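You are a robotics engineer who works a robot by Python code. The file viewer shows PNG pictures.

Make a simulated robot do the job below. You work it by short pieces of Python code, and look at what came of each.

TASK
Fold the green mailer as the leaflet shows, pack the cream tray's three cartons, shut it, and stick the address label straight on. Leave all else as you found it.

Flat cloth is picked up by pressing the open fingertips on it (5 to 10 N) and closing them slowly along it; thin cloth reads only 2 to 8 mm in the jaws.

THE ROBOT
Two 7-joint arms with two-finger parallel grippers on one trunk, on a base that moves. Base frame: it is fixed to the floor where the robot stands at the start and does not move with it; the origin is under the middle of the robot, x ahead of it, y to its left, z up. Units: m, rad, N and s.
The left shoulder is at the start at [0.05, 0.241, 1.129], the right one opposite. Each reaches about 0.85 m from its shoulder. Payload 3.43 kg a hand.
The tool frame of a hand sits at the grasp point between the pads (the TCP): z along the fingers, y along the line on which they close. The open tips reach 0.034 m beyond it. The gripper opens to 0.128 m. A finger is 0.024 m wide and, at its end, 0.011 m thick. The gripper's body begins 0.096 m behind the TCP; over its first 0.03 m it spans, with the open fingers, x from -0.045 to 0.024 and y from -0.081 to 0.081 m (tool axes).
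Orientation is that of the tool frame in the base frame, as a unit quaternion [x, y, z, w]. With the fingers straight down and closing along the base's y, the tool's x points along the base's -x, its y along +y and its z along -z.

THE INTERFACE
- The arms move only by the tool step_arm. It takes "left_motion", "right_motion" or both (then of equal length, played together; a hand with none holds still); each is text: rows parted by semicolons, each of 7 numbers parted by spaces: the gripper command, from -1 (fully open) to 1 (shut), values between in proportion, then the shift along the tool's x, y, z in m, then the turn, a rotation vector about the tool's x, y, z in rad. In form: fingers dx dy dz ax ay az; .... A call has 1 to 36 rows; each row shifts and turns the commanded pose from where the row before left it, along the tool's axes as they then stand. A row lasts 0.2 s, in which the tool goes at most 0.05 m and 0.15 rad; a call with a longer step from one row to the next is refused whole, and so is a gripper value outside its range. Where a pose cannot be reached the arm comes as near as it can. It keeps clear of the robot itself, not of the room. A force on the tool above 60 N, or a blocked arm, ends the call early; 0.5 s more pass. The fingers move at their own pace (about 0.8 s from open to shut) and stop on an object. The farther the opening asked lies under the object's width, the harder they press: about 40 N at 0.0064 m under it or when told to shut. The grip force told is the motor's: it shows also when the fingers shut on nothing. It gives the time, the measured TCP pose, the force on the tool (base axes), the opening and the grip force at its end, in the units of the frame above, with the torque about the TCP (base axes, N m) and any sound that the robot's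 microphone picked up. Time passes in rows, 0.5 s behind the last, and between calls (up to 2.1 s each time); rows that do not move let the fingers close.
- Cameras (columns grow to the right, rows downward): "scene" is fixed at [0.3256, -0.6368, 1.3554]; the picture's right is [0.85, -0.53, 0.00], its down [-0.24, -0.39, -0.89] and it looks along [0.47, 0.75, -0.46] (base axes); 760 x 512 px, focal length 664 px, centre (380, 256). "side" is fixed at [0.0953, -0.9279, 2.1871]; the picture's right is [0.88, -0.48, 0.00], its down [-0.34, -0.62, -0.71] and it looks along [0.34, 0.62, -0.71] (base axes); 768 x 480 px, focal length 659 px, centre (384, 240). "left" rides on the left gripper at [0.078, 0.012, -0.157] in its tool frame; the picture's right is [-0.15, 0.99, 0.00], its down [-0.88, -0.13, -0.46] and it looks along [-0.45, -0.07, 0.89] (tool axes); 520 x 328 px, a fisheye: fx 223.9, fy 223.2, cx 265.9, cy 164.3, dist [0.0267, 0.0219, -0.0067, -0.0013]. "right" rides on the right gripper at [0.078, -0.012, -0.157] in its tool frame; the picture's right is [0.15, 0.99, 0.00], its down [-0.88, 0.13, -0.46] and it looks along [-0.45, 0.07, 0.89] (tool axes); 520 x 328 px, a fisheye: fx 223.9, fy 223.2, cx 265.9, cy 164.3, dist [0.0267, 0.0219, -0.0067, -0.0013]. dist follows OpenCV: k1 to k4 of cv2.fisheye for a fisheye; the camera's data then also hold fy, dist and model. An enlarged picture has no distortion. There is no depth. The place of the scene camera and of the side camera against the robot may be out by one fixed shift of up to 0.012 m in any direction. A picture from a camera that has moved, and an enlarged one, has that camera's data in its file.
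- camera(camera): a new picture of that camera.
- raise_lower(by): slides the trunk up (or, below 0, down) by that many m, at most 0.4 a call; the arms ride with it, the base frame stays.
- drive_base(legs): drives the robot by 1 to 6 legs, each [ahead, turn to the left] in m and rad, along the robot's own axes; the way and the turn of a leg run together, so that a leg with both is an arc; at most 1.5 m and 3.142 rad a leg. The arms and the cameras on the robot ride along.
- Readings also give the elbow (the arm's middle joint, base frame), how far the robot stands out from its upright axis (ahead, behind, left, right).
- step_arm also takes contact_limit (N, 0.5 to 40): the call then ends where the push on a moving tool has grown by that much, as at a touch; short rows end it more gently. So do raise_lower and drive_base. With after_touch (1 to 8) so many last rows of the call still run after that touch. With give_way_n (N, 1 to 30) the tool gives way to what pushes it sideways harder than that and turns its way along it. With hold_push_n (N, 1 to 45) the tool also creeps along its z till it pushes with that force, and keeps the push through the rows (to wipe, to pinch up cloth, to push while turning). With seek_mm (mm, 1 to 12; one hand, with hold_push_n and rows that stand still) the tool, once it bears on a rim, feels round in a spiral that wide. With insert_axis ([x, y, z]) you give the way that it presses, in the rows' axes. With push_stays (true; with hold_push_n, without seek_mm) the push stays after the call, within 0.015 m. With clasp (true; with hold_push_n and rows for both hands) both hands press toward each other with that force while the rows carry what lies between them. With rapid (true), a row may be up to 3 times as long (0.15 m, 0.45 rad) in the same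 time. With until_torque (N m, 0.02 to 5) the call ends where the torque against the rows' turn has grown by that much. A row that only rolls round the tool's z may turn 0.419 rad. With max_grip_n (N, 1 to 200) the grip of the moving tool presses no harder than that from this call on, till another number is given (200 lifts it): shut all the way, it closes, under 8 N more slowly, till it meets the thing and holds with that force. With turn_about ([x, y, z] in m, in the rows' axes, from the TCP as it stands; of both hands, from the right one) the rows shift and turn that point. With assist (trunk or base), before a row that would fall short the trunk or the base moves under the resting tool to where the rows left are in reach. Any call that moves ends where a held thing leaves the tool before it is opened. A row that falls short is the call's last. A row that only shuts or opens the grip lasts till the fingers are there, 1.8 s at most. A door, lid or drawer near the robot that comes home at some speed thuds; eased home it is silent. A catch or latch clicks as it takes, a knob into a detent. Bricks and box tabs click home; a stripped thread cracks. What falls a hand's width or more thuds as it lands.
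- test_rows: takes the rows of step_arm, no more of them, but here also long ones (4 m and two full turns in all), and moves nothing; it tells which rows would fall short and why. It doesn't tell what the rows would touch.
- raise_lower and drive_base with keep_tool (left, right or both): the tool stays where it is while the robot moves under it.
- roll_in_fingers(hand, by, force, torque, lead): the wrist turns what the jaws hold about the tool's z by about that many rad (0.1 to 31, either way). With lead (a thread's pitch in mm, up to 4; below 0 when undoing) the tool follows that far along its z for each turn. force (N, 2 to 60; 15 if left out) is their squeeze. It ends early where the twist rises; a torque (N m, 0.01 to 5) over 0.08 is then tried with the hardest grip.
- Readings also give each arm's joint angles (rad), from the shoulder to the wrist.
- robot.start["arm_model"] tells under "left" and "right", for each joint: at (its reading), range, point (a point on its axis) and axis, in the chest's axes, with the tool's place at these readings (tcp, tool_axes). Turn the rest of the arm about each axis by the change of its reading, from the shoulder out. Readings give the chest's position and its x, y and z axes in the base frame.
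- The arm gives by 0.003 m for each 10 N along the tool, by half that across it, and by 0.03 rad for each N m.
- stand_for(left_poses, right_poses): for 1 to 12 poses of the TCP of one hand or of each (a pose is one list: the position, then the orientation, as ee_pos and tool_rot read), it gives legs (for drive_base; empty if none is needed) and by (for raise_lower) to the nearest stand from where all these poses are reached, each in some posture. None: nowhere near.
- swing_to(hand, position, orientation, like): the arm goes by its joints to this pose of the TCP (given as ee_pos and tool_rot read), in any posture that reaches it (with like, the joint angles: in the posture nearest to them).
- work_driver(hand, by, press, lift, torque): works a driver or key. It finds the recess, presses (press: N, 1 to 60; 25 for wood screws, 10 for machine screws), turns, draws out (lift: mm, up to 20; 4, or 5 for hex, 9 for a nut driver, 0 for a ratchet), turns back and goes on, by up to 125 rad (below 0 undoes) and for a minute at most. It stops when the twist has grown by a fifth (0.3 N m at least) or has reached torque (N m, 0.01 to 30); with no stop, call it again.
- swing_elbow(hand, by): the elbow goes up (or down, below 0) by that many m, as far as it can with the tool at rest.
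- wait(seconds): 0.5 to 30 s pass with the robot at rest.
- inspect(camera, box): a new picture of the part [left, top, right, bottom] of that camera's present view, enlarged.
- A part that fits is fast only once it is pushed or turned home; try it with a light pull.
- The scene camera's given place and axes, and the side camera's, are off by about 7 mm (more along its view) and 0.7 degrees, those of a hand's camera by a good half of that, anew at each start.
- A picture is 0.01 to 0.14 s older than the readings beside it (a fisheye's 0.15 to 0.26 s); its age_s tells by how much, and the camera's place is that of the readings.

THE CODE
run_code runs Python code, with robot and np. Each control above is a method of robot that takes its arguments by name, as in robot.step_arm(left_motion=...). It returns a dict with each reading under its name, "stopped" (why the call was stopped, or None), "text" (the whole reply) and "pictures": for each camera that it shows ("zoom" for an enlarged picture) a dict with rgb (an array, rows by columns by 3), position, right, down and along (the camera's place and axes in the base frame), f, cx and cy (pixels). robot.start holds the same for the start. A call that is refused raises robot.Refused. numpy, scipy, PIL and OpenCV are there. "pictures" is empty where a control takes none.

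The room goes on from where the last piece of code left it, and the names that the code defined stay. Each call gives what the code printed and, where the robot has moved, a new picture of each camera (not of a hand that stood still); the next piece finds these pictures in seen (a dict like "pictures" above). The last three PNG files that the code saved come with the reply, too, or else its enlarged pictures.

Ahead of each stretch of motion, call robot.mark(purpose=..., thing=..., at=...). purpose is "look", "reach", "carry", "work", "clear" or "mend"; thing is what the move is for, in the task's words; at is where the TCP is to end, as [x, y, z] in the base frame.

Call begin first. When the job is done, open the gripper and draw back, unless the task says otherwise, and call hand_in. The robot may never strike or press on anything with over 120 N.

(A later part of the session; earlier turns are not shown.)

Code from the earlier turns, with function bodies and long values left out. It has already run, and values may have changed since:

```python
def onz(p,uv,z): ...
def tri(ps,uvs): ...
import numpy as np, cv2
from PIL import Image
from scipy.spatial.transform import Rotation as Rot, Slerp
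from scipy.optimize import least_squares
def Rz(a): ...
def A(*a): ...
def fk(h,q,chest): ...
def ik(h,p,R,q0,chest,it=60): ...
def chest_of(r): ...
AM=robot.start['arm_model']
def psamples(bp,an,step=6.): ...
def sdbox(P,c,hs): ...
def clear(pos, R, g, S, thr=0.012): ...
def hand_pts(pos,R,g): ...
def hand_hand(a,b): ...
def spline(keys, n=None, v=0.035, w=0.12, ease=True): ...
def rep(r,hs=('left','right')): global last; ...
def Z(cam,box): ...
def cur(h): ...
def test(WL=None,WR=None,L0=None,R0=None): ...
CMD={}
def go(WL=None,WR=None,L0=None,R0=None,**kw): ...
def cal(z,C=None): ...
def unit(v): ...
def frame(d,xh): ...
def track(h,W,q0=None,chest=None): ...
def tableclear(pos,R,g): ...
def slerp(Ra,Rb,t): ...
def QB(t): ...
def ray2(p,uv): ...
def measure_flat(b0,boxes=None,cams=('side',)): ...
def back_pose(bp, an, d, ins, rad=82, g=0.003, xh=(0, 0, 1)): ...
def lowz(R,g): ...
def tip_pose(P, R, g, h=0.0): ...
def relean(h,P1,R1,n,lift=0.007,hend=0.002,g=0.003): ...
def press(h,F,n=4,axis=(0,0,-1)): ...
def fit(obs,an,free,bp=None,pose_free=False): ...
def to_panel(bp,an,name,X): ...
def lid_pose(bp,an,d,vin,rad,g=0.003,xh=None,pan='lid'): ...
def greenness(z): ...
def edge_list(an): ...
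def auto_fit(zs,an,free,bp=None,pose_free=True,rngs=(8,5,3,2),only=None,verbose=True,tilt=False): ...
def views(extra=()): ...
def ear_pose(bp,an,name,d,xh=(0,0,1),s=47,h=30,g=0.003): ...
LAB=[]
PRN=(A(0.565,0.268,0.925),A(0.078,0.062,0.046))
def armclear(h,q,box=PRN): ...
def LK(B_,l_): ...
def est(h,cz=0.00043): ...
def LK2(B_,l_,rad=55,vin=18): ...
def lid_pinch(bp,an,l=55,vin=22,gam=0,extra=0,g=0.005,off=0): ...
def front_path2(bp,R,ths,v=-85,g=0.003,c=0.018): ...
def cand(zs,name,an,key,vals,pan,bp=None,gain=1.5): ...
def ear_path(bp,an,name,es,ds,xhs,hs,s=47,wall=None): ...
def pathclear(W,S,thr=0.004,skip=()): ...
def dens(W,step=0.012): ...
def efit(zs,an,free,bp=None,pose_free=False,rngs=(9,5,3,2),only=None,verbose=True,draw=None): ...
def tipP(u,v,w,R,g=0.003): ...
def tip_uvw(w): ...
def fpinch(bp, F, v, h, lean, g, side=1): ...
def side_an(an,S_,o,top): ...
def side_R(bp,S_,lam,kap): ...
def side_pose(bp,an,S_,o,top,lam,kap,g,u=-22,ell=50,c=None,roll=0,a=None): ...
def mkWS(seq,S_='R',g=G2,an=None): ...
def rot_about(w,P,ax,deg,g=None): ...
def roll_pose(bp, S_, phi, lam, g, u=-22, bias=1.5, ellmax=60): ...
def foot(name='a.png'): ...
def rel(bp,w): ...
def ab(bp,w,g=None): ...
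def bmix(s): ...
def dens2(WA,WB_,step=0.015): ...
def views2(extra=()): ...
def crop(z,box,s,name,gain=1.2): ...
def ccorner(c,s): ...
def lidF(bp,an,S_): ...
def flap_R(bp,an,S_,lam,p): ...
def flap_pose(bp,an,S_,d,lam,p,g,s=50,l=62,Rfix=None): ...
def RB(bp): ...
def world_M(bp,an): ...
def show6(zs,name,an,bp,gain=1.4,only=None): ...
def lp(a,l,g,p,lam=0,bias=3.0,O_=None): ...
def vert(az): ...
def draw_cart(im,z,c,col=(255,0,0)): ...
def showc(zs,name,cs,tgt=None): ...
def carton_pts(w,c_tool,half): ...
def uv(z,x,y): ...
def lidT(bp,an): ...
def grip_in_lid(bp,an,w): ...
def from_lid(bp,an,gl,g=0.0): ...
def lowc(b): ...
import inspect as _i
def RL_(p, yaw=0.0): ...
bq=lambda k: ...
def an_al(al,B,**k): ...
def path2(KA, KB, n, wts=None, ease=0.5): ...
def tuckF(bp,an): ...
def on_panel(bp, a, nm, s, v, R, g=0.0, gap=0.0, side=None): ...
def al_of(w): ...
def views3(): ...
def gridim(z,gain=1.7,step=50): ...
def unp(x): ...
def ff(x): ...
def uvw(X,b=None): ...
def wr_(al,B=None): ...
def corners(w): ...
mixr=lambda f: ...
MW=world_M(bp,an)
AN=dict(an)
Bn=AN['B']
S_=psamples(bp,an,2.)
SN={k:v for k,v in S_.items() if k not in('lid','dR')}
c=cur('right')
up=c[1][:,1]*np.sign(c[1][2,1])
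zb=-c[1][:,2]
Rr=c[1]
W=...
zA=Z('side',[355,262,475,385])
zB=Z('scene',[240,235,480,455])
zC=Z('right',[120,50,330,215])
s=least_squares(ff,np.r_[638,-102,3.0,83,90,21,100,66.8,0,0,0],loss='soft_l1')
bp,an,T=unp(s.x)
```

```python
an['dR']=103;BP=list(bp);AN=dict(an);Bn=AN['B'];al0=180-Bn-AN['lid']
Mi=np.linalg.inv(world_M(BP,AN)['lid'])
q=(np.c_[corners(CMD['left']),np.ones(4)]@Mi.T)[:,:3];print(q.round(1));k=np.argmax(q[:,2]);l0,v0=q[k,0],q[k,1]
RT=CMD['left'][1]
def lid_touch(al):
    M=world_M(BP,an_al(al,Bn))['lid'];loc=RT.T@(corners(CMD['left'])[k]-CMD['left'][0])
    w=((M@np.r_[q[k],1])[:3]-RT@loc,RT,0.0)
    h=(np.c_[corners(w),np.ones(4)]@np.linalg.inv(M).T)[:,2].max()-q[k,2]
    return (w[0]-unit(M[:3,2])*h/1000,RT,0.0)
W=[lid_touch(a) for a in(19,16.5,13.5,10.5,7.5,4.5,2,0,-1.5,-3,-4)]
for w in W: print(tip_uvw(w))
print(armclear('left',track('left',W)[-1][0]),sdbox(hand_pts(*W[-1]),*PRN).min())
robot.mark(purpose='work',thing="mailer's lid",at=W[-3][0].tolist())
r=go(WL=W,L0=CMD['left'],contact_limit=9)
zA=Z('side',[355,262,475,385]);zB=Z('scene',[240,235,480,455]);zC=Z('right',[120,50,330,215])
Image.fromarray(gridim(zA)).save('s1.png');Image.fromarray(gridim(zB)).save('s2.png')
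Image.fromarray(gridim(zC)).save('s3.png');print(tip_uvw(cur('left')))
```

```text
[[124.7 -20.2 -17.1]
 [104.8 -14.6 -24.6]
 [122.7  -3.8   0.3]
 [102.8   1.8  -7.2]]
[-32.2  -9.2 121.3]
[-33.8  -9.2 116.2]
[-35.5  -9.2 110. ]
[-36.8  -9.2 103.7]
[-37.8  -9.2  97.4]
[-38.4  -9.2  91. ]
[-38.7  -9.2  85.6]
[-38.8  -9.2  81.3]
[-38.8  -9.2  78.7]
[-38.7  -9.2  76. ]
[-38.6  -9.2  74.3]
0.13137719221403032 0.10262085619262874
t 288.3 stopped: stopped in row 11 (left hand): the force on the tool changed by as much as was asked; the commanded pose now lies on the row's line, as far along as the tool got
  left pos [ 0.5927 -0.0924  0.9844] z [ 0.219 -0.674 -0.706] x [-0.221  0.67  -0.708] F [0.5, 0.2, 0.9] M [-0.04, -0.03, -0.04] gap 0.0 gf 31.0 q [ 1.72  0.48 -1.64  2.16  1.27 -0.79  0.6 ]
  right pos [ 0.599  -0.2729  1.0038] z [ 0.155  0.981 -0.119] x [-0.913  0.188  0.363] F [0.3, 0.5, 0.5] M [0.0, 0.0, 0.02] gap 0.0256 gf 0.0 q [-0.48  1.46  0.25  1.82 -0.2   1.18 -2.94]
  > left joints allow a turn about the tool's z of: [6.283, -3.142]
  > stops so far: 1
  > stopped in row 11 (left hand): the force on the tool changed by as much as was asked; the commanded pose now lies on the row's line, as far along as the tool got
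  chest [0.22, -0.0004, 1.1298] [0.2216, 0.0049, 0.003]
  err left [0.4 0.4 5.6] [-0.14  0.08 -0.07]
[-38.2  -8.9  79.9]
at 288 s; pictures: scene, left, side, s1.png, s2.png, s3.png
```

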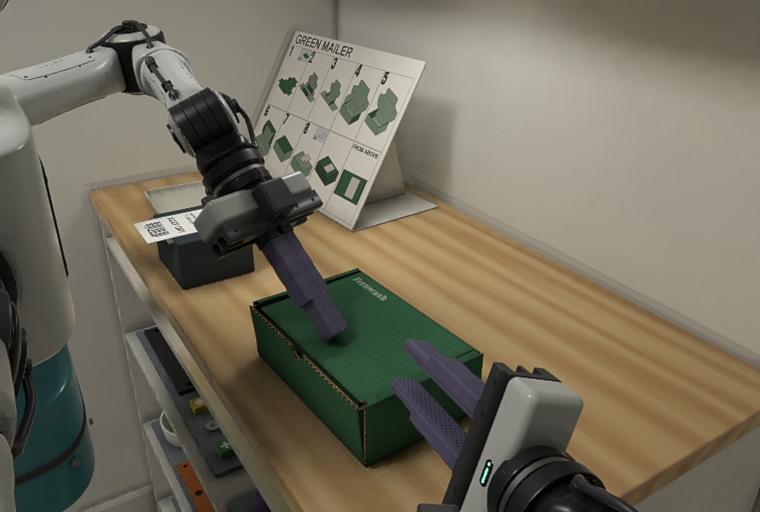

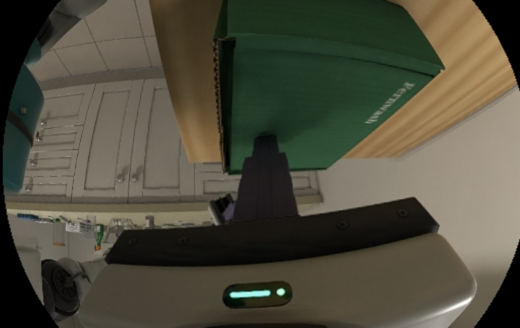

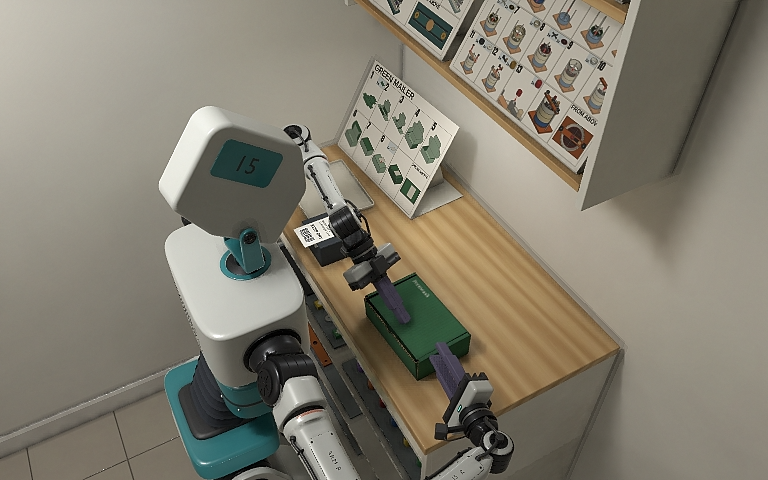

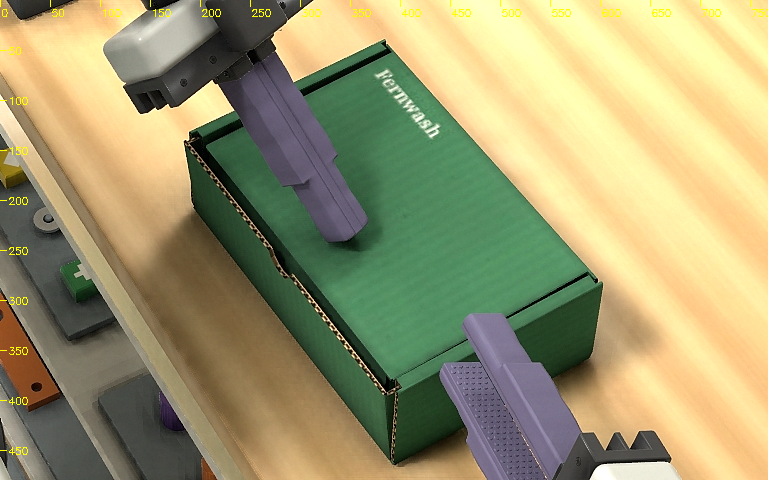

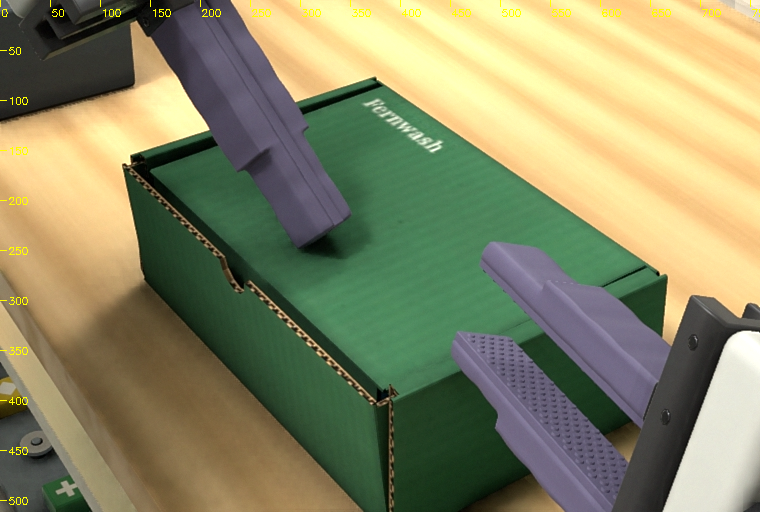

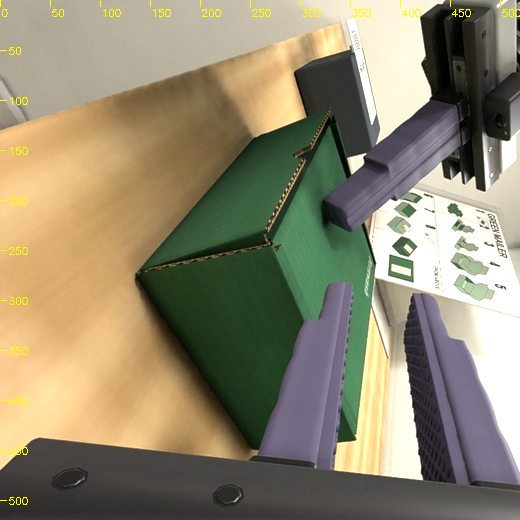

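```python
AN=an_al(-1.5,Bn,tuck=90,F=84.1)
S_=psamples(BP,AN,2.5)
d=Rz(BP[3])@A(0.16,0.79,-0.59);RR=frame(d,A(0,0,1));c=CMD['right'];print(np.degrees(Rot.from_matrix(RR@c[1].T).magnitude()))
wF0=on_panel(BP,AN,'F',60,48,RR,gap=0.006);print(tip_uvw(wF0))
K=[c,tipP(-62,-146,116,slerp(c[1],RR,0.3),0.0),tipP(-100,-135,92,slerp(c[1],RR,0.65),0.0),tipP(-108,-90,68,slerp(c[1],RR,0.93),0.0),wF0]
W=spline(K,v=0.025,w=0.125);print(len(W))
for w in W: print(tip_uvw(w),[(round(float(x[0]),1),x[1],x[2]) for x in clear(w[0],w[1],0.026,S_,0.02)][:2],round(tableclear(*w),3),hand_hand(cur('left'),w))
wF1=on_panel(BP,dict(AN,F=93),'F',60,48,RR,gap=-0.001);print(tip_uvw(wF1),clear(*wF1,psamples(BP,dict(AN,F=90),2.),0.012)[:5])
print([(q.round(2).tolist(),round(float(np.max(e)),4),eb.round(2).tolist()) for q,e,eb in track('right',W+[wF1])[::2]])
t_=test(WR=W+[wF1],R0=CMD['right'])
```

```text
73.6168780482165
[-97.8 -50.4  52.4]
14
[ -43.  -137.2  118.5] [] 0.046 (117, 'tip-1')
[ -46.9 -140.8  118.6] [] 0.051 (121, 'tip-1')
[ -53.1 -144.3  117.8] [] 0.058 (126, 'tip-1')
[ -60.1 -145.9  116.4] [] 0.065 (128, 'tip-1')
[ -69.  -145.5  113.7] [] 0.071 (129, 'tip+1')
[ -80.5 -143.2  107.8] [] 0.075 (127, 'tip+1')
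[ -91.8 -139.7  100.2] [] 0.081 (124, 'tip+1')
[ -99.6 -135.4   92.6] [] 0.08 (121, 'tip+1')
[-103.7 -126.7   85.4] [] 0.074 (113, 'tip+1')
[-106.7 -111.    77.5] [(7.9, 'tip+1', 'F'), (9.0, 'tip+1', 'eFR')] 0.067 (100, 'tip+1')
[-108.   -92.8   69.3] [(3.7, 'tip+1', 'F'), (5.9, 'tip+1', 'eFR')] 0.06 (85, 'tip+1')
[-105.3  -73.6   61.3] [(0.3, 'tip+1', 'F'), (7.4, 'tip+1', 'eFR')] 0.053 (70, 'tip+1')
[-100.3  -57.6   55.1] [(-3.4, 'tip+1', 'F'), (-1.7, 'fin+1', 'F')] 0.047 (58, 'tip+1')
[-97.8 -50.4  52.4] [(-5.4, 'tip+1', 'F'), (-4.0, 'fin+1', 'F')] 0.044 (53, 'tip+1')
[-80.9 -47.8  57.2] [(np.float64(-3.7), 'tip+1', 'F'), (np.float64(-1.2), 'tip+1', 'tuck'), (np.float64(-0.9), 'fin+1', 'F'), (np.float64(-0.9), 'tip+1', 'lid'), (np.float64(3.0), 'fin+1', 'lid')]
[([-0.52, 1.43, 0.32, 1.83, -0.25, 1.18, -2.86], 0.0, [0.27, -0.55, 1.09]), ([-0.67, 1.33, 0.58, 1.89, -0.42, 1.19, -2.51], 0.0001, [0.24, -0.54, 1.07]), ([-0.78, 1.26, 0.77, 1.99, -0.57, 1.19, -2.16], 0.0, [0.22, -0.54, 1.06]), ([-0.89, 1.2, 0.91, 2.09, -0.69, 1.2, -1.85], 0.0, [0.2, -0.54, 1.06]), ([-0.97, 1.22, 0.98, 2.18, -0.77, 1.18, -1.56], 0.0, [0.2, -0.54, 1.07]), ([-1.03, 1.32, 1.0, 2.27, -0.85, 1.07, -1.24], 0.0, [0.22, -0.55, 1.09]), ([-1.07, 1.47, 0.95, 2.32, -0.9, 0.91, -1.09], 0.0, [0.26, -0.55, 1.11]), ([-1.07, 1.58, 0.94, 2.27, -0.86, 0.85, -1.07], 0.0, [0.29, -0.55, 1.13])]
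TEST: every row is in reach
at 288 s; pictures: scene, side
```

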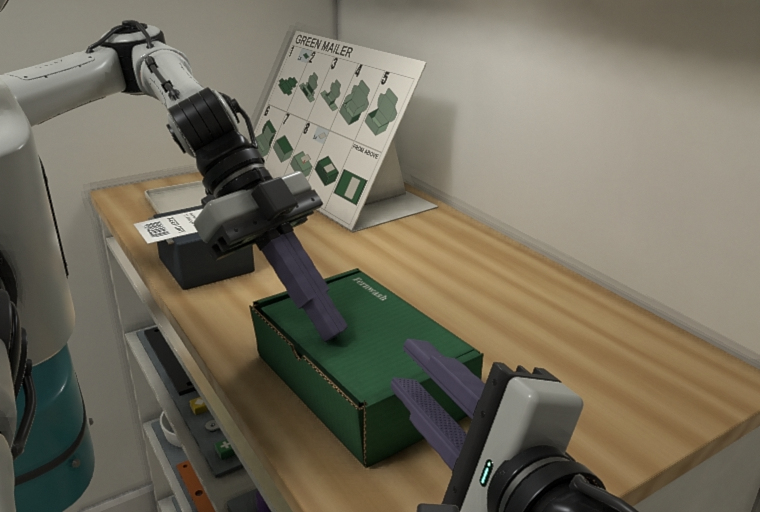

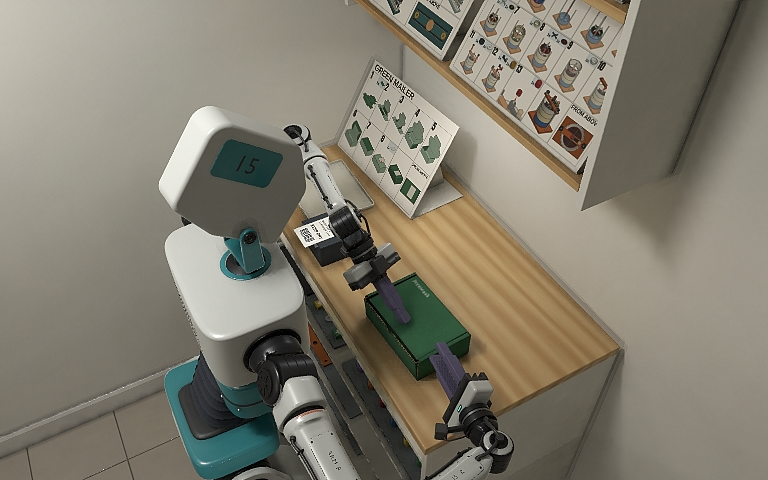

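```python
W=[(w[0],w[1],0.0) for w in W]
cl=cur('left');n=len(W)
WLh=[(cl[0]-A(0,0,0.0038)*min(1,max(0,(i-(n-5))/4)),cl[1],0.0) for i in range(n)]
robot.mark(purpose='reach',thing="mailer's front wall",at=W[-1][0].tolist())
r=go(WL=WLh,WR=W,R0=CMD['right'])
if r['stopped'] is None and r['right_finger_gap']<0.003:
    W2=[(wF0[0]+(wF1[0]-wF0[0])*f,RR,0.0) for f in(0.2,0.4,0.55,0.7,0.85,1.0)]
    robot.mark(purpose='work',thing="mailer's front wall",at=W2[-1][0].tolist())
    r=go(WR=W2,R0=CMD['right'],contact_limit=6)
zA=Z('side',[355,262,475,385]);zB=Z('scene',[240,235,480,455]);zD=Z('left',[170,0,450,220])
Image.fromarray(gridim(zA)).save('s1.png');Image.fromarray(gridim(zB)).save('s2.png')
Image.fromarray(gridim(zD)).save('s3.png');print(tip_uvw(cur('left')),tip_uvw(cur('right')))
```

```text
t 291.6 stopped: None
  left pos [ 0.5925 -0.0924  0.9842] z [ 0.219 -0.672 -0.707] x [-0.215  0.674 -0.707] F [2.8, 0.1, 7.6] M [-0.15, -0.11, 0.02] gap 0.0 gf 31.1 q [ 1.72  0.48 -1.64  2.16  1.26 -0.8   0.6 ]
  right pos [ 0.5388 -0.1871  0.9549] z [ 0.116  0.796 -0.594] x [0.082 0.589 0.804] F [-0.6, 1.4, 1.1] M [-0.01, -0.01, -0.01] gap 0.0004 gf 28.2 q [-0.83  1.48  0.71  2.32 -0.93  0.9  -1.03]
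  > left joints allow a turn about the tool's z of: [6.283, -3.142]
  > right joints allow a turn about the tool's z of: [4.014, -1.92]
  > stops so far: 1
  chest [0.2197, -0.0004, 1.1299] [0.2216, 0.0049, 0.003]
  err left [-0.2  0.   3.6] [ 0.19 -0.25 -0.22]
  err right [-0.4  0.4  1.9] [-0.27 -0.11 -0.14]
t 293.5 stopped: stopped in row 6 (right hand): the force on the tool changed by as much as was asked; the commanded pose now lies on the row's line, as far along as the tool got
  left pos [ 0.5925 -0.0921  0.9845] z [ 0.227 -0.672 -0.705] x [-0.216  0.671 -0.709] F [0.3, 0.8, 1.5] M [-0.02, 0.0, 0.03] gap 0.0 gf 31.4 q [ 1.72  0.48 -1.64  2.16  1.26 -0.8   0.6 ]
  right pos [ 0.5523 -0.1827  0.9584] z [ 0.104  0.796 -0.597] x [0.082 0.591 0.803] F [-0.6, -0.2, -0.3] M [-0.01, -0.02, 0.03] gap 0.0004 gf 27.2 q [-0.82  1.58  0.7   2.28 -0.87  0.86 -1.06]
  > right joints allow a turn about the tool's z of: [4.014, -1.92]
  > stops so far: 1
  > stopped in row 6 (right hand): the force on the tool changed by as much as was asked; the commanded pose now lies on the row's line, as far along as the tool got
  chest [0.22, -0.0004, 1.1298] [0.2216, 0.0049, 0.003]
  err right [-3.7  1.2  0.7] [-0.39  0.25  0.41]
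[-38.1  -8.5  80. ] [-84.8 -46.5  57.6]
at 294 s; pictures: scene, right, side, s1.png, s2.png, s3.png
```

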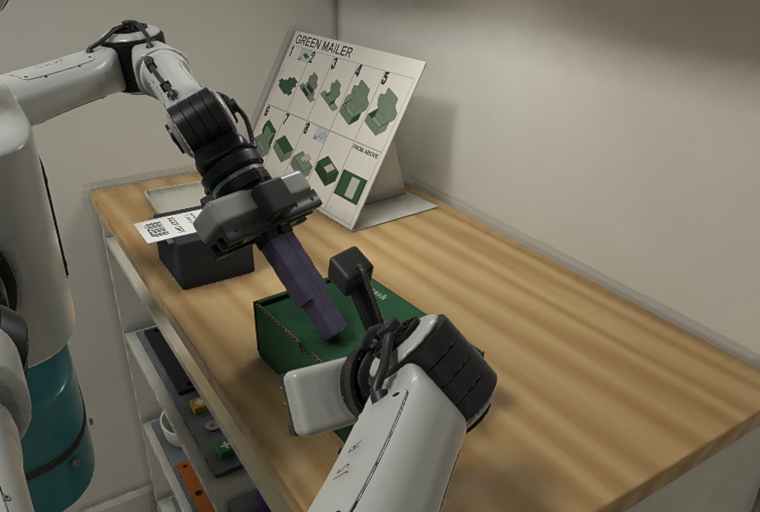

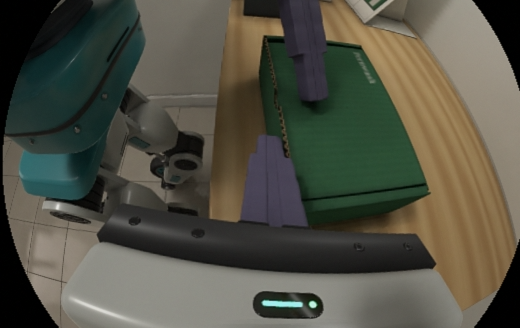

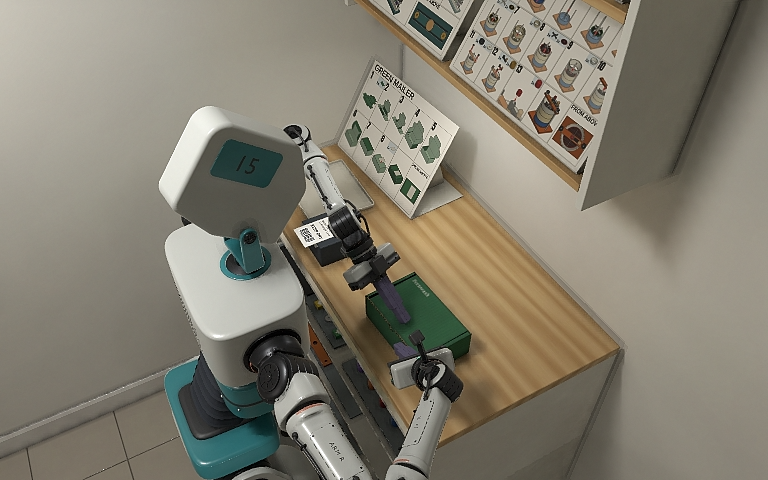

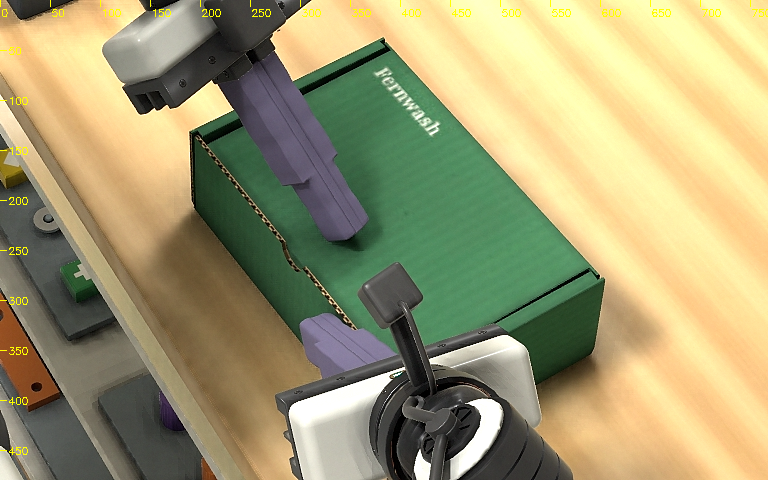

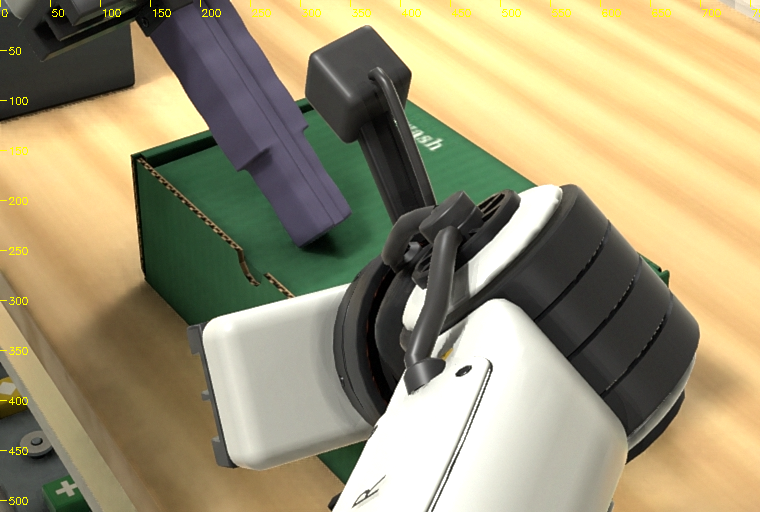

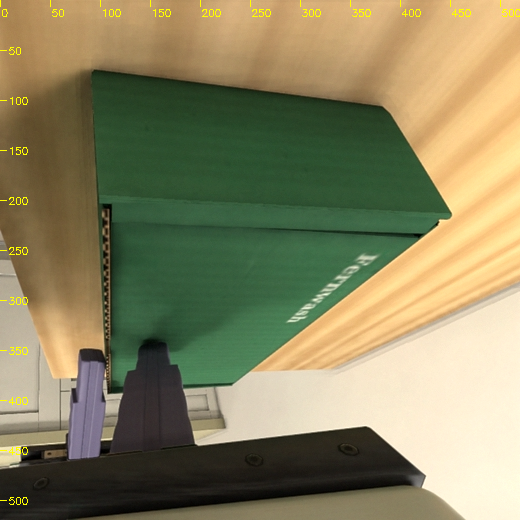

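```python
z1=Z('scene',[295,120,395,225]);z2=Z('side',[365,150,440,215]);z3=Z('scene',[120,185,260,295]);z4=Z('side',[285,200,365,270])
Image.fromarray(np.hstack([z1['rgb'][:480],z2['rgb'][:480]])).save('s1.png')
Image.fromarray(np.hstack([gridim(z3,1.0)[:480],gridim(z4,1.0)[:480]])).save('s2.png')
print(LAB,PRN)
import os;print(sorted(os.listdir('.'))[-60:])
```

```text
[array([0.4961, 0.227 , 0.9548]), array([0.4958, 0.3026, 0.9549]), array([0.6097, 0.3029, 0.9559]), array([0.6102, 0.2268, 0.9553])] (array([0.565, 0.268, 0.925]), array([0.078, 0.062, 0.046]))
['.link', '.mark', '.new', '.shown', 'a.png', 'b.png', 'c.png', 'lib1.py', 'lib2.py', 'now.json', 'pics', 'printed.txt', 's1.png', 's2.png', 's3.png']
at 294 s; pictures: s1.png, s2.png
```

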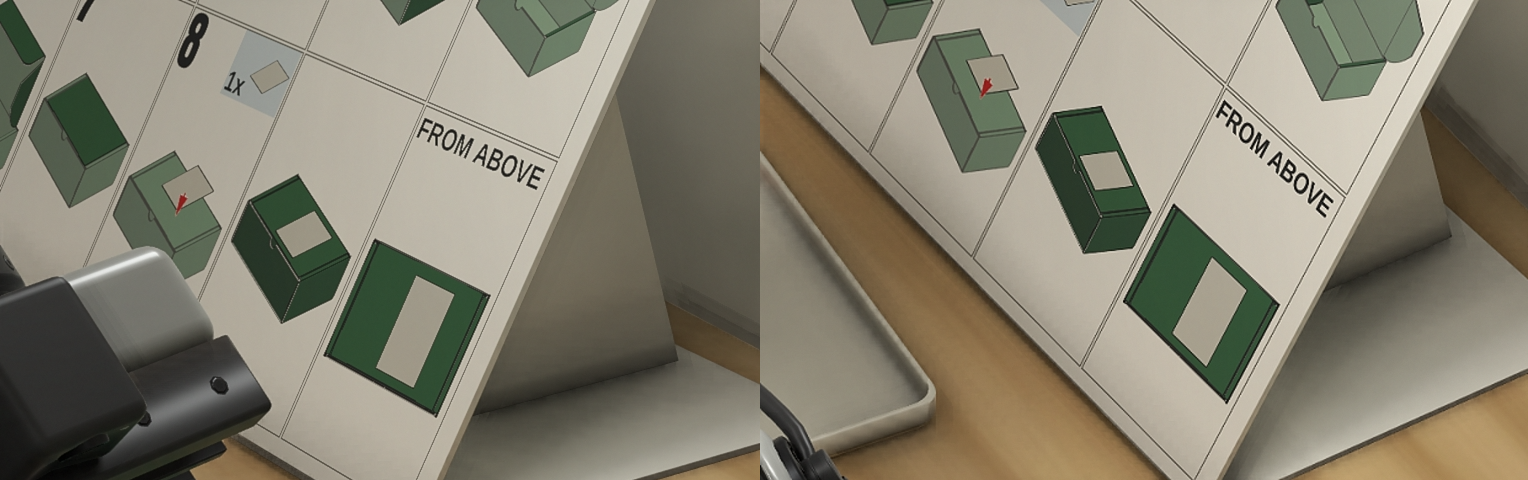

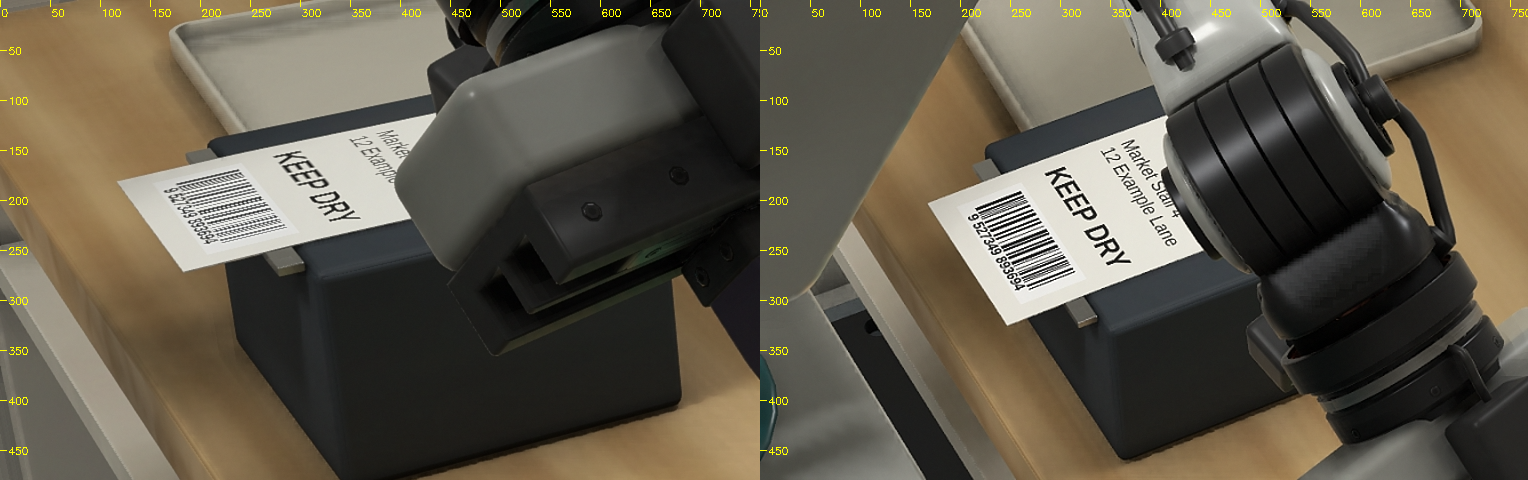

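```python
for box,lab in(([(374,238),(490,294),(437,416),(324,355)],[(416,276),(454,295),(414,388),(376,368)]),([(1173,203),(1280,306),(1228,404),(1123,302)],[(1212,258),(1247,291),(1207,367),(1172,334)])):
    H=cv2.getPerspectiveTransform(np.float32(box),np.float32([(73.2,114.7),(73.2,-114.7),(-73.2,-114.7),(-73.2,114.7)]))
    P=cv2.perspectiveTransform(np.float32([lab]),H)[0];print(P.round(1).tolist(),P.mean(0).round(1))
# peel bar and label edge
for a_,b_ in(((117,181),(928-760,202)),((184,271),(1007-760,325)),((278,273),(1079-760,325)),((186,154),(973-760,163)),((303,267),(1097-760,319))):
    print(tri(cal(z3),a_,cal(z4),b_) if False else '',onz(cal(z3),a_,0.9548).round(4),onz(cal(z4),b_,0.9548).round(4))
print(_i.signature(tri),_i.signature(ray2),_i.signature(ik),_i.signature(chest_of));print(chest_of(last))
```

```text
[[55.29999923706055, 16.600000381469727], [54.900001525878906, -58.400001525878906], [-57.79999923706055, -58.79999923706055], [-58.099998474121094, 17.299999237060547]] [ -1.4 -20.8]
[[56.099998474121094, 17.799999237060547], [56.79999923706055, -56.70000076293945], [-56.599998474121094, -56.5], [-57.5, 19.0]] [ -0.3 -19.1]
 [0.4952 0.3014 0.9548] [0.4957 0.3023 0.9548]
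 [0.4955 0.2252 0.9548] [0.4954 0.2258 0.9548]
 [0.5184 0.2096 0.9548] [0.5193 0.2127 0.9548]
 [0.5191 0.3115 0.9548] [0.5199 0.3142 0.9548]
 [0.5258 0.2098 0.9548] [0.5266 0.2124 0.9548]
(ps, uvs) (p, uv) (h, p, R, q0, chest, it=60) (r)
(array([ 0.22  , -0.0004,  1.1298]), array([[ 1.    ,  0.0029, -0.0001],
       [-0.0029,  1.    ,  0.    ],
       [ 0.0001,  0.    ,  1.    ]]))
at 294 s; pictures: none, as the robot has not moved
```

```python
zs=views3()
ch0=chest_of(last)
def RLab(pitch,yaw): 
    p=np.radians(pitch);return frame(Rz(yaw)@A(np.cos(p),0,-np.sin(p)),Rz(yaw)@A(0,1,0))
def RPr(lean,yaw):
    l=np.radians(lean);return frame(Rz(yaw)@A(np.sin(l),0,-np.cos(l)),Rz(yaw)@A(1,0,0))
pin=A(0.5125-0.034,0.2641,0.956)
cl=cur('left');cr=cur('right')
wl1=tipP(-38,90,165,cl[1],0.0)
for back in(0.28,0.32,0.35):
  for dz in(0,0.04):
    ch=(ch0[0]+A(-back,0,dz),ch0[1])
    q1=track('left',spline([cl,wl1]))[-1][0]
    s0=(wl1[0]+A(-back,0,dz),wl1[1],0.0)
    K=[s0,(A(0.42,0.14,1.05),slerp(s0[1],RLab(0,0),0.4),0.0),(A(0.445,0.235,0.985),slerp(s0[1],RLab(0,0),0.8),0.0),(pin-A(0.03,0,0),RLab(0,0),0.0),(pin,RLab(0,0),0.0)]
    W=spline(K)+spline([K[-1],(pin+A(0,0,0.05),RLab(11,0),0.0),tipP(-42,-20,120,RLab(11,3.5),0),tipP(-42,-20,92,RLab(11,3.5),0)])
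    tr=track('left',W,q0=q1,chest=ch);n1=len(spline(K))
    print(back,dz,'maxerr',round(max(float(np.max(e)) for q,e,_ in tr),4),'j4max',round(max(q[3] for q,_,_ in tr),2),tr[n1-1][0].round(2),tr[n1-1][2].round(2),tr[-1][0].round(2),tr[-1][2].round(2))
    Wr=spline([cr,tipP(50,-60,160,RPr(40,3.5),0)]);q2=track('right',Wr)[-1][0]
    for f in np.linspace(0,1,8): q2,e=ik('right',Wr[-1][0],Wr[-1][1],q2,(ch0[0]+f*A(-back,0,dz),ch0[1]))
    tr=track('right',spline([Wr[-1],tipP(48,-20,80,RPr(40,3.5),0)]),q0=q2,chest=ch);print('    right',np.max(e).round(4),tr[-1][0].round(2),np.max(tr[-1][1]).round(4),tr[-1][2].round(2))
print([j['range'] for j in AM['left']['joints']] if 'joints' in AM['left'] else AM['left'].keys())
print([l for l in last['text'].split('\n') if 'stands' in l])
```

```text
0.28 0 maxerr 0.0002 j4max 2.47 [ 1.32  1.13 -1.97  2.22 -0.64 -1.25  0.44] [0.13 0.51 1.09] [ 1.41 -0.23 -1.74  1.21  0.08 -1.5   0.17] [0.28 0.15 1.08]
    right 0.0511 [-1.14  2.56  1.06  1.53 -1.81  0.76  1.04] 0.0777 [ 0.24 -0.4   1.23]
0.28 0.04 maxerr 0.0002 j4max 2.44 [ 1.22  1.08 -1.98  2.13 -0.74 -1.28  0.51] [0.14 0.5  1.11] [ 1.3  -0.25 -1.74  1.15 -0.02 -1.47  0.18] [0.27 0.15 1.09]
    right 0.0529 [-1.14  2.56  0.97  1.56 -1.86  0.67  1.11] 0.0869 [ 0.24 -0.4   1.27]
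0.32 0 maxerr 0.0002 j4max 2.33 [ 1.32  1.07 -1.9   2.09 -0.59 -1.17  0.44] [0.11 0.5  1.08] [ 1.41 -0.27 -1.74  1.03  0.09 -1.35  0.15] [0.24 0.14 1.08]
    right 0.0788 [-1.14  2.56  1.03  1.46 -1.77  0.69  0.96] 0.1042 [ 0.2  -0.4   1.23]
0.32 0.04 maxerr 0.0002 j4max 2.3 [ 1.21  1.02 -1.91  2.   -0.69 -1.19  0.52] [0.12 0.49 1.1 ] [ 1.31 -0.29 -1.73  0.95 -0.02 -1.31  0.17] [0.23 0.13 1.09]
    right 0.081 [-1.14  2.56  0.95  1.5  -1.81  0.61  1.04] 0.1134 [ 0.2  -0.4   1.27]
0.35 0 maxerr 0.0002 j4max 2.26 [ 1.31  1.02 -1.85  1.99 -0.57 -1.1   0.45] [0.09 0.49 1.08] [ 1.41 -0.32 -1.73  0.85  0.09 -1.23  0.13] [0.2  0.12 1.08]
    right 0.1007 [-1.14  2.56  1.01  1.42 -1.73  0.64  0.92] 0.1254 [ 0.17 -0.4   1.23]
0.35 0.04 maxerr 0.0 j4max 2.26 [ 1.21  0.98 -1.85  1.9  -0.67 -1.12  0.52] [0.1  0.49 1.1 ] [ 1.3  -0.35 -1.72  0.76 -0.01 -1.18  0.16] [0.19 0.12 1.09]
    right 0.1032 [-1.14  2.56  0.93  1.46 -1.77  0.57  0.99] 0.1344 [ 0.17 -0.4   1.27]
dict_keys(['at', 'range', 'point', 'axis', 'slides', 'tcp', 'tool_axes'])
['stands out: [0.419, 0.28, 0.424, 0.614]']
at 294 s; pictures: 918_zoom.png, 919_zoom.png, 920_zoom.png
```

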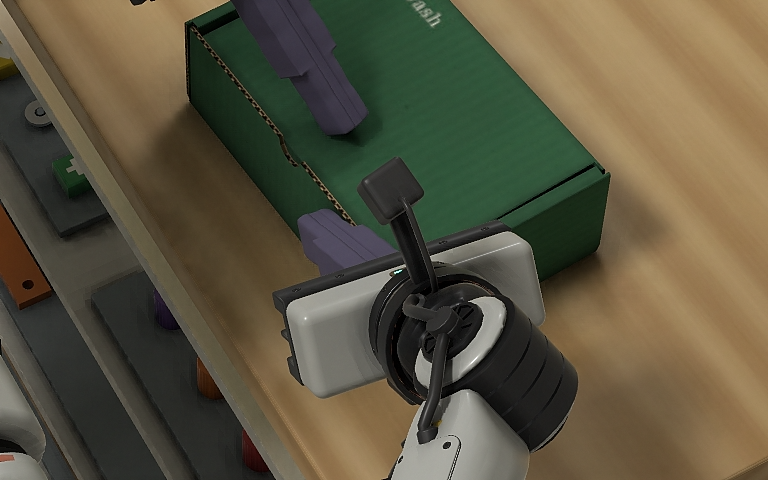

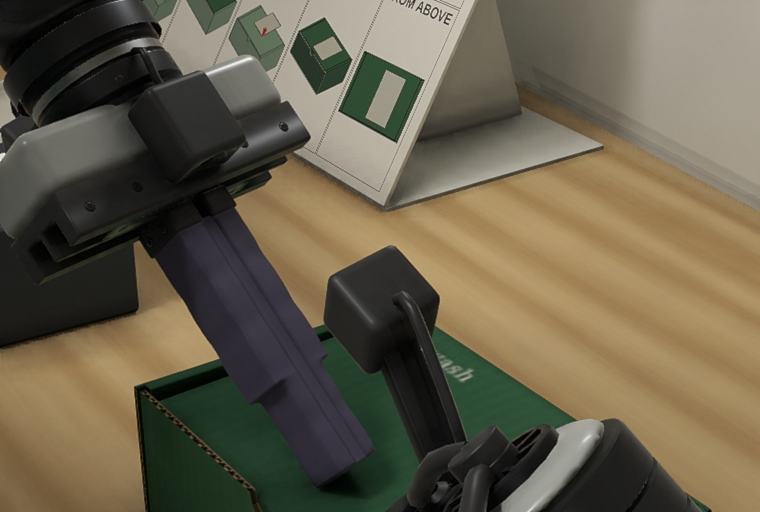

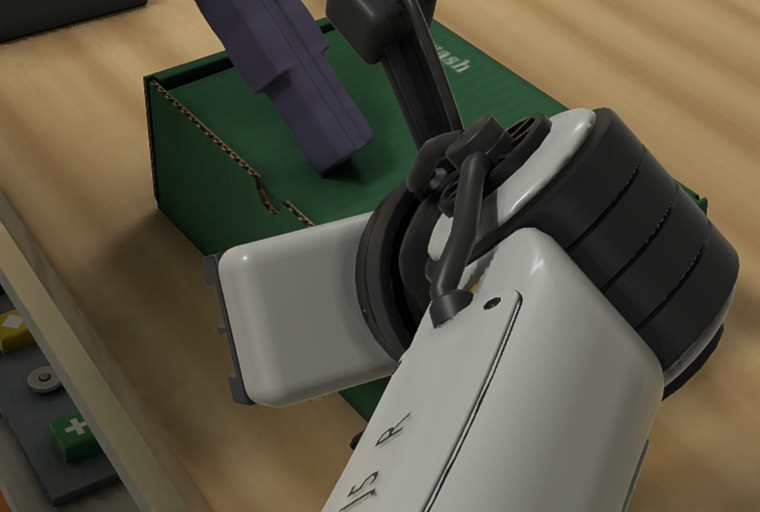

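```python
print(np.round(AM['right']['range'],2).tolist());print(np.round(AM['left']['range'],2).tolist())
RP=RPr(40,3.5)
wwait=tipP(50,-60,160,RP,0.0)
K=[cr,tipP(-94,-52,72,cr[1],0),tipP(-90,-70,120,slerp(cr[1],RP,0.15),0),tipP(-30,-80,160,slerp(cr[1],RP,0.5),0),wwait]
Wr=spline(K);print(len(Wr))
ext=[(wwait[0]+A(d,0,0),RP,0.0) for d in(0.05,0.1,0.15,0.2,0.25,0.3)]+[(tipP(48,-20,80,RP,0)[0]+A(0.3,0,0),RP,0.0)]
t_=test(WR=Wr+ext)
print([(q.round(2).tolist(),round(float(np.max(e)),4)) for q,e,eb in track('right',Wr+ext)[::3]])
for q0 in([1.5,0.9,-1.3,2.0,-1.5,0.8,0.5],[1.5,0.5,-1.3,1.5,1.5,-0.8,-2],[1.3,0.3,-1.3,1.2,-1.5,0.8,0.9]):
    for back in(0,0.3):
        q,e=ik('right',wwait[0],RP,np.array(q0,float),(ch0[0]-A(back,0,0),ch0[1]),it=200);print(back,q.round(2),np.max(e).round(4),fk('right',q,(ch0[0]-A(back,0,0),ch0[1]))[2][3].round(2))
```

```text
[[-1.15, 2.97], [-0.4, 2.57], [-2.57, 2.57], [0.03, 2.51], [-2.86, 2.86], [-2.01, 2.01], [-3.0, 3.0]]
[[-1.15, 2.97], [-0.4, 2.57], [-2.57, 2.57], [0.03, 2.51], [-2.86, 2.86], [-2.01, 2.01], [-3.0, 3.0]]
15
TEST: every row is in reach
[([-0.79, 1.53, 0.72, 2.3, -0.89, 0.91, -1.02], 0.0), ([-0.67, 1.37, 0.97, 2.42, -1.05, 1.07, -0.48], 0.0), ([-0.64, 1.55, 1.06, 2.46, -1.28, 1.02, 0.1], 0.0), ([-0.63, 1.81, 1.06, 2.47, -1.57, 1.03, 0.72], 0.0), ([-0.66, 2.22, 1.08, 2.37, -1.71, 1.13, 1.31], 0.0001), ([-0.75, 2.4, 1.06, 2.14, -1.72, 1.12, 1.35], 0.0001), ([-1.13, 2.56, 1.31, 1.54, -1.77, 1.12, 0.97], 0.0028), ([-1.14, 2.56, 1.04, 1.5, -1.79, 0.72, 1.0], 0.0907)]
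0 [ 1.88  0.86 -1.43  2.31 -1.85  1.58  1.37] 0.0 [ 0.47 -0.47  1.2 ]
0.3 [ 1.76  0.32 -1.52  0.91 -1.86  1.17  0.58] 0.0 [ 0.26 -0.32  1.19]
0 [ 1.93  0.87 -1.48  2.31  1.3  -1.55 -1.76] 0.0 [ 0.47 -0.47  1.21]
0.3 [ 1.77  0.32 -1.54  0.91  1.3  -1.16 -2.56] 0.0001 [ 0.26 -0.32  1.19]
0 [ 1.96  0.87 -1.51  2.31 -1.83  1.53  1.38] 0.0001 [ 0.47 -0.47  1.21]
0.3 [ 1.77  0.32 -1.54  0.91 -1.85  1.16  0.58] 0.0 [ 0.26 -0.32  1.19]
at 294 s; pictures: scene, side
```

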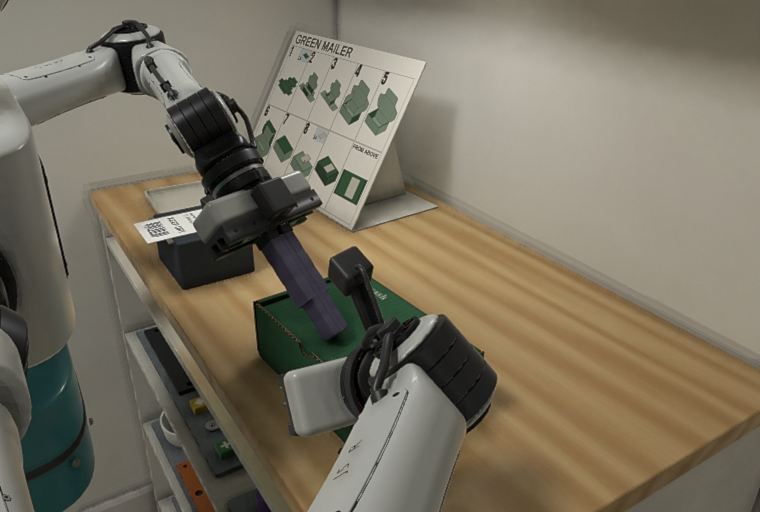

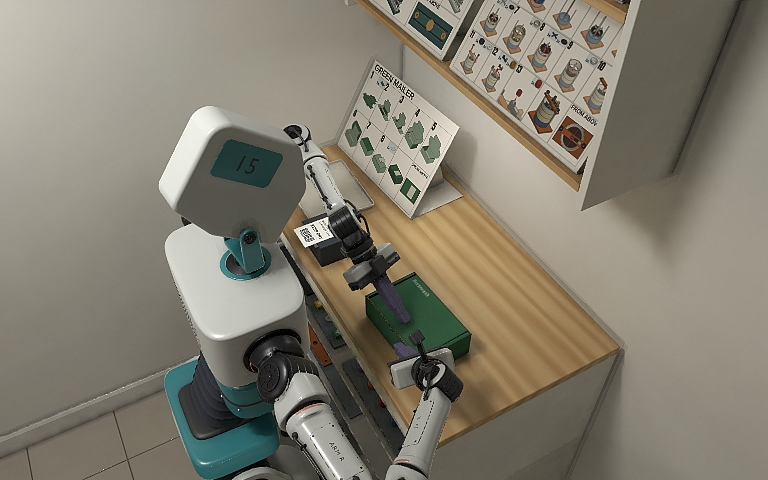

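```python
KL=[cl,tipP(-38,-6,98,cl[1],0.0),tipP(-40,25,135,cl[1],0.0),tipP(-42,75,160,cl[1],0.0),tipP(-42,105,168,cl[1],0.0)]
KR=[cr,tipP(-94,-52,72,slerp(cr[1],RP,0.03),0),tipP(-92,-68,118,slerp(cr[1],RP,0.18),0),tipP(-30,-78,158,slerp(cr[1],RP,0.58),0),wwait]
WL,WR=path2(KL,KR,15,wts=[1.5,1,1,1])
S_=psamples(BP,dict(AN,F=90),2.5)
for wl,wr in zip(WL,WR): print(tip_uvw(wl),tip_uvw(wr),hand_hand(wl,wr),[(round(float(x[0]),1),x[1],x[2]) for x in clear(*wr,S_,0.015)][:2],[(round(float(x[0]),1),x[1],x[2]) for x in clear(*wl,S_,0.015)][:1])
print([round(float(Rot.from_matrix(b[1]@a[1].T).magnitude()),3) for a,b in zip(WR[:-1],WR[1:])])
t_=test(WL=WL,WR=WR)
```

```text
[-38.1  -8.1  86.1] [-89.2 -48.2  61.8] (45, 'tip+1') [(3.7, 'tip+1', 'F'), (6.8, 'tip+1', 'lid')] [(5.7, 'tip+1', 'lid')]
[-38.   -6.7  94.5] [-93.3 -50.8  68.7] (51, 'tip+1') [(8.6, 'tip+1', 'F'), (11.9, 'tip+1', 'lid')] [(14.0, 'tip+1', 'lid')]
[-38.1  -2.7 105.6] [-93.8 -55.3  79.9] (57, 'tip+1') [(11.3, 'tip+1', 'F'), (14.8, 'tip+1', 'lid')] []
[-38.9   8.7 120.2] [-93.4 -62.4  97.7] (69, 'tip+1') [] []
[-39.9  22.9 133.5] [-92.3 -67.7 115.7] (85, 'tip+1') [] []
[-40.5  35.6 141.9] [-86.3 -69.6 128.9] (93, 'tip-1') [] []
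[-41.2  48.8 149.2] [-72.  -72.  141.6] (101, 'tip-1') [] []
[-41.7  61.6 155. ] [-53.3 -74.7 151.7] (112, 'tip-1') [] []
[-42.   72.5 159.2] [-34.6 -77.3 157.4] (126, 'tip-1') [] []
[-42.1  81.1 162. ] [-18.2 -78.7 158.8] (140, 'tip-1') [] []
[-42.2  88.5 164.3] [ -2.  -76.8 159.6] (150, 'tip-1') [] []
[-42.2  94.6 166.1] [ 13.6 -73.  160. ] (137, 'body') [] []
[-42.2  99.3 167.3] [ 28.  -68.3 160.2] (120, 'body') [] []
[-42.1 102.7 167.9] [ 40.3 -63.8 160.1] (104, 'body') [] []
[-42. 105. 168.] [ 50. -60. 160.] (93, 'body') [] []
[0.019, 0.05, 0.073, 0.08, 0.124, 0.136, 0.138, 0.136, 0.132, 0.124, 0.114, 0.101, 0.085, 0.066]
TEST: right hand would fall short: row 8, 10 (row 8: joint 4 at its end (1 is at the shoulder); short by 0.008 m and 0.07 rad; another posture of the arm reaches the last pose; with assist the robot looks for a place from which the rows are in reach)
at 294 s; pictures: scene, side
```

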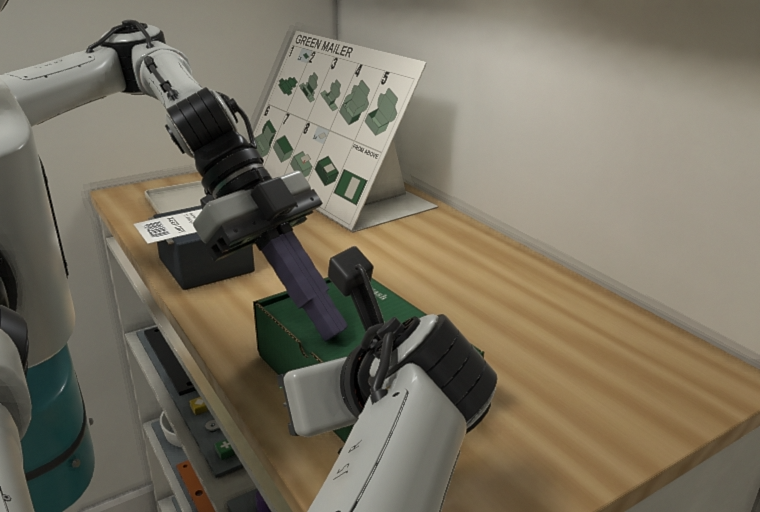

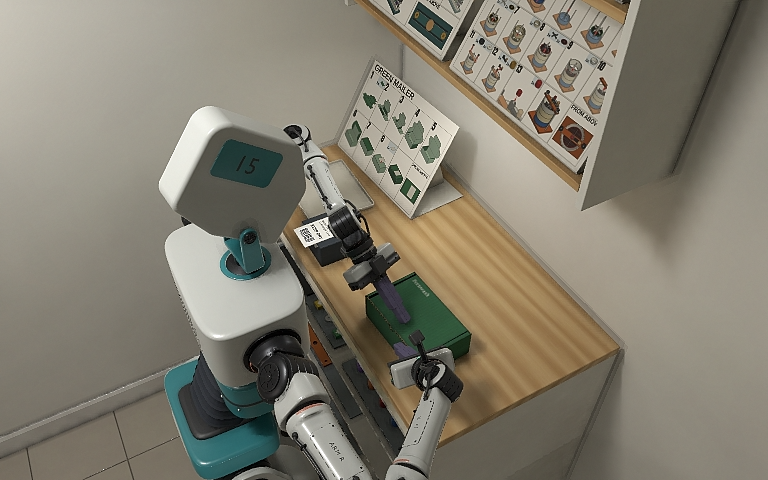

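```python
KR=[cr,tipP(-94,-52,72,slerp(cr[1],RP,0.01),0),tipP(-80,-68,118,slerp(cr[1],RP,0.08),0),tipP(-5,-76,152,slerp(cr[1],RP,0.42),0),wwait]
WL,WR=path2(KL,KR,16,wts=[1.5,1,1,1])
for wl,wr in zip(WL,WR): print(tip_uvw(wl),tip_uvw(wr),hand_hand(wl,wr),[(round(float(x[0]),1),x[1],x[2]) for x in clear(*wr,S_,0.015)][:2])
print([round(float(Rot.from_matrix(b[1]@a[1].T).magnitude()),3) for a,b in zip(WR[:-1],WR[1:])])
print(max(q[3] for q,_,_ in track('right',WR)))
t_=test(WL=WL,WR=WR)
```

```text
[-38.1  -8.1  86.5] [-89.8 -48.3  62.1] (45, 'tip+1') [(4.4, 'tip+1', 'F'), (7.5, 'tip+1', 'lid')]
[-38.   -6.6  95.1] [-93.7 -51.   69.3] (51, 'tip+1') [(9.1, 'tip+1', 'F'), (12.4, 'tip+1', 'lid')]
[-38.2  -2.3 106.4] [-92.9 -55.6  80.9] (56, 'tip+1') [(10.2, 'tip+1', 'F'), (13.6, 'tip+1', 'lid')]
[-38.9   8.9 120.5] [-88.4 -62.7  98.5] (66, 'tip+1') []
[-39.9  23.1 133.5] [-81.2 -67.8 116. ] (80, 'tip+1') []
[-40.6  37.1 142.8] [-66.7 -69.7 128.5] (89, 'tip-1') []
[-41.3  52.9 151. ] [-43.2 -72.  139.8] (102, 'tip-1') []
[-41.8  67.4 157.3] [-18.6 -74.5 148.4] (122, 'tip-1') []
[-42.   77.1 160.6] [ -1.3 -76.5 152.7] (137, 'tip-1') []
[-42.1  84.7 162.9] [ 12.1 -77.  155.2] (149, 'tip-1') []
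[-42.1  91.5 164.7] [ 23.8 -75.8 157.2] (159, 'body') []
[-42.   97.  166.1] [ 33.4 -73.3 158.7] (146, 'body') []
[-42.  101.  167.1] [ 40.7 -70.1 159.6] (132, 'body') []
[-42.  103.5 167.7] [ 45.6 -66.5 160. ] (117, 'body') []
[-42.  104.7 167.9] [ 48.6 -63.  160.1] (103, 'body') []
[-42. 105. 168.] [ 50. -60. 160.] (93, 'body') []
[0.007, 0.024, 0.034, 0.037, 0.114, 0.132, 0.134, 0.136, 0.139, 0.134, 0.126, 0.115, 0.102, 0.086, 0.067]
2.3848018285494703
TEST: every row is in reach
at 294 s; pictures: scene, side
```

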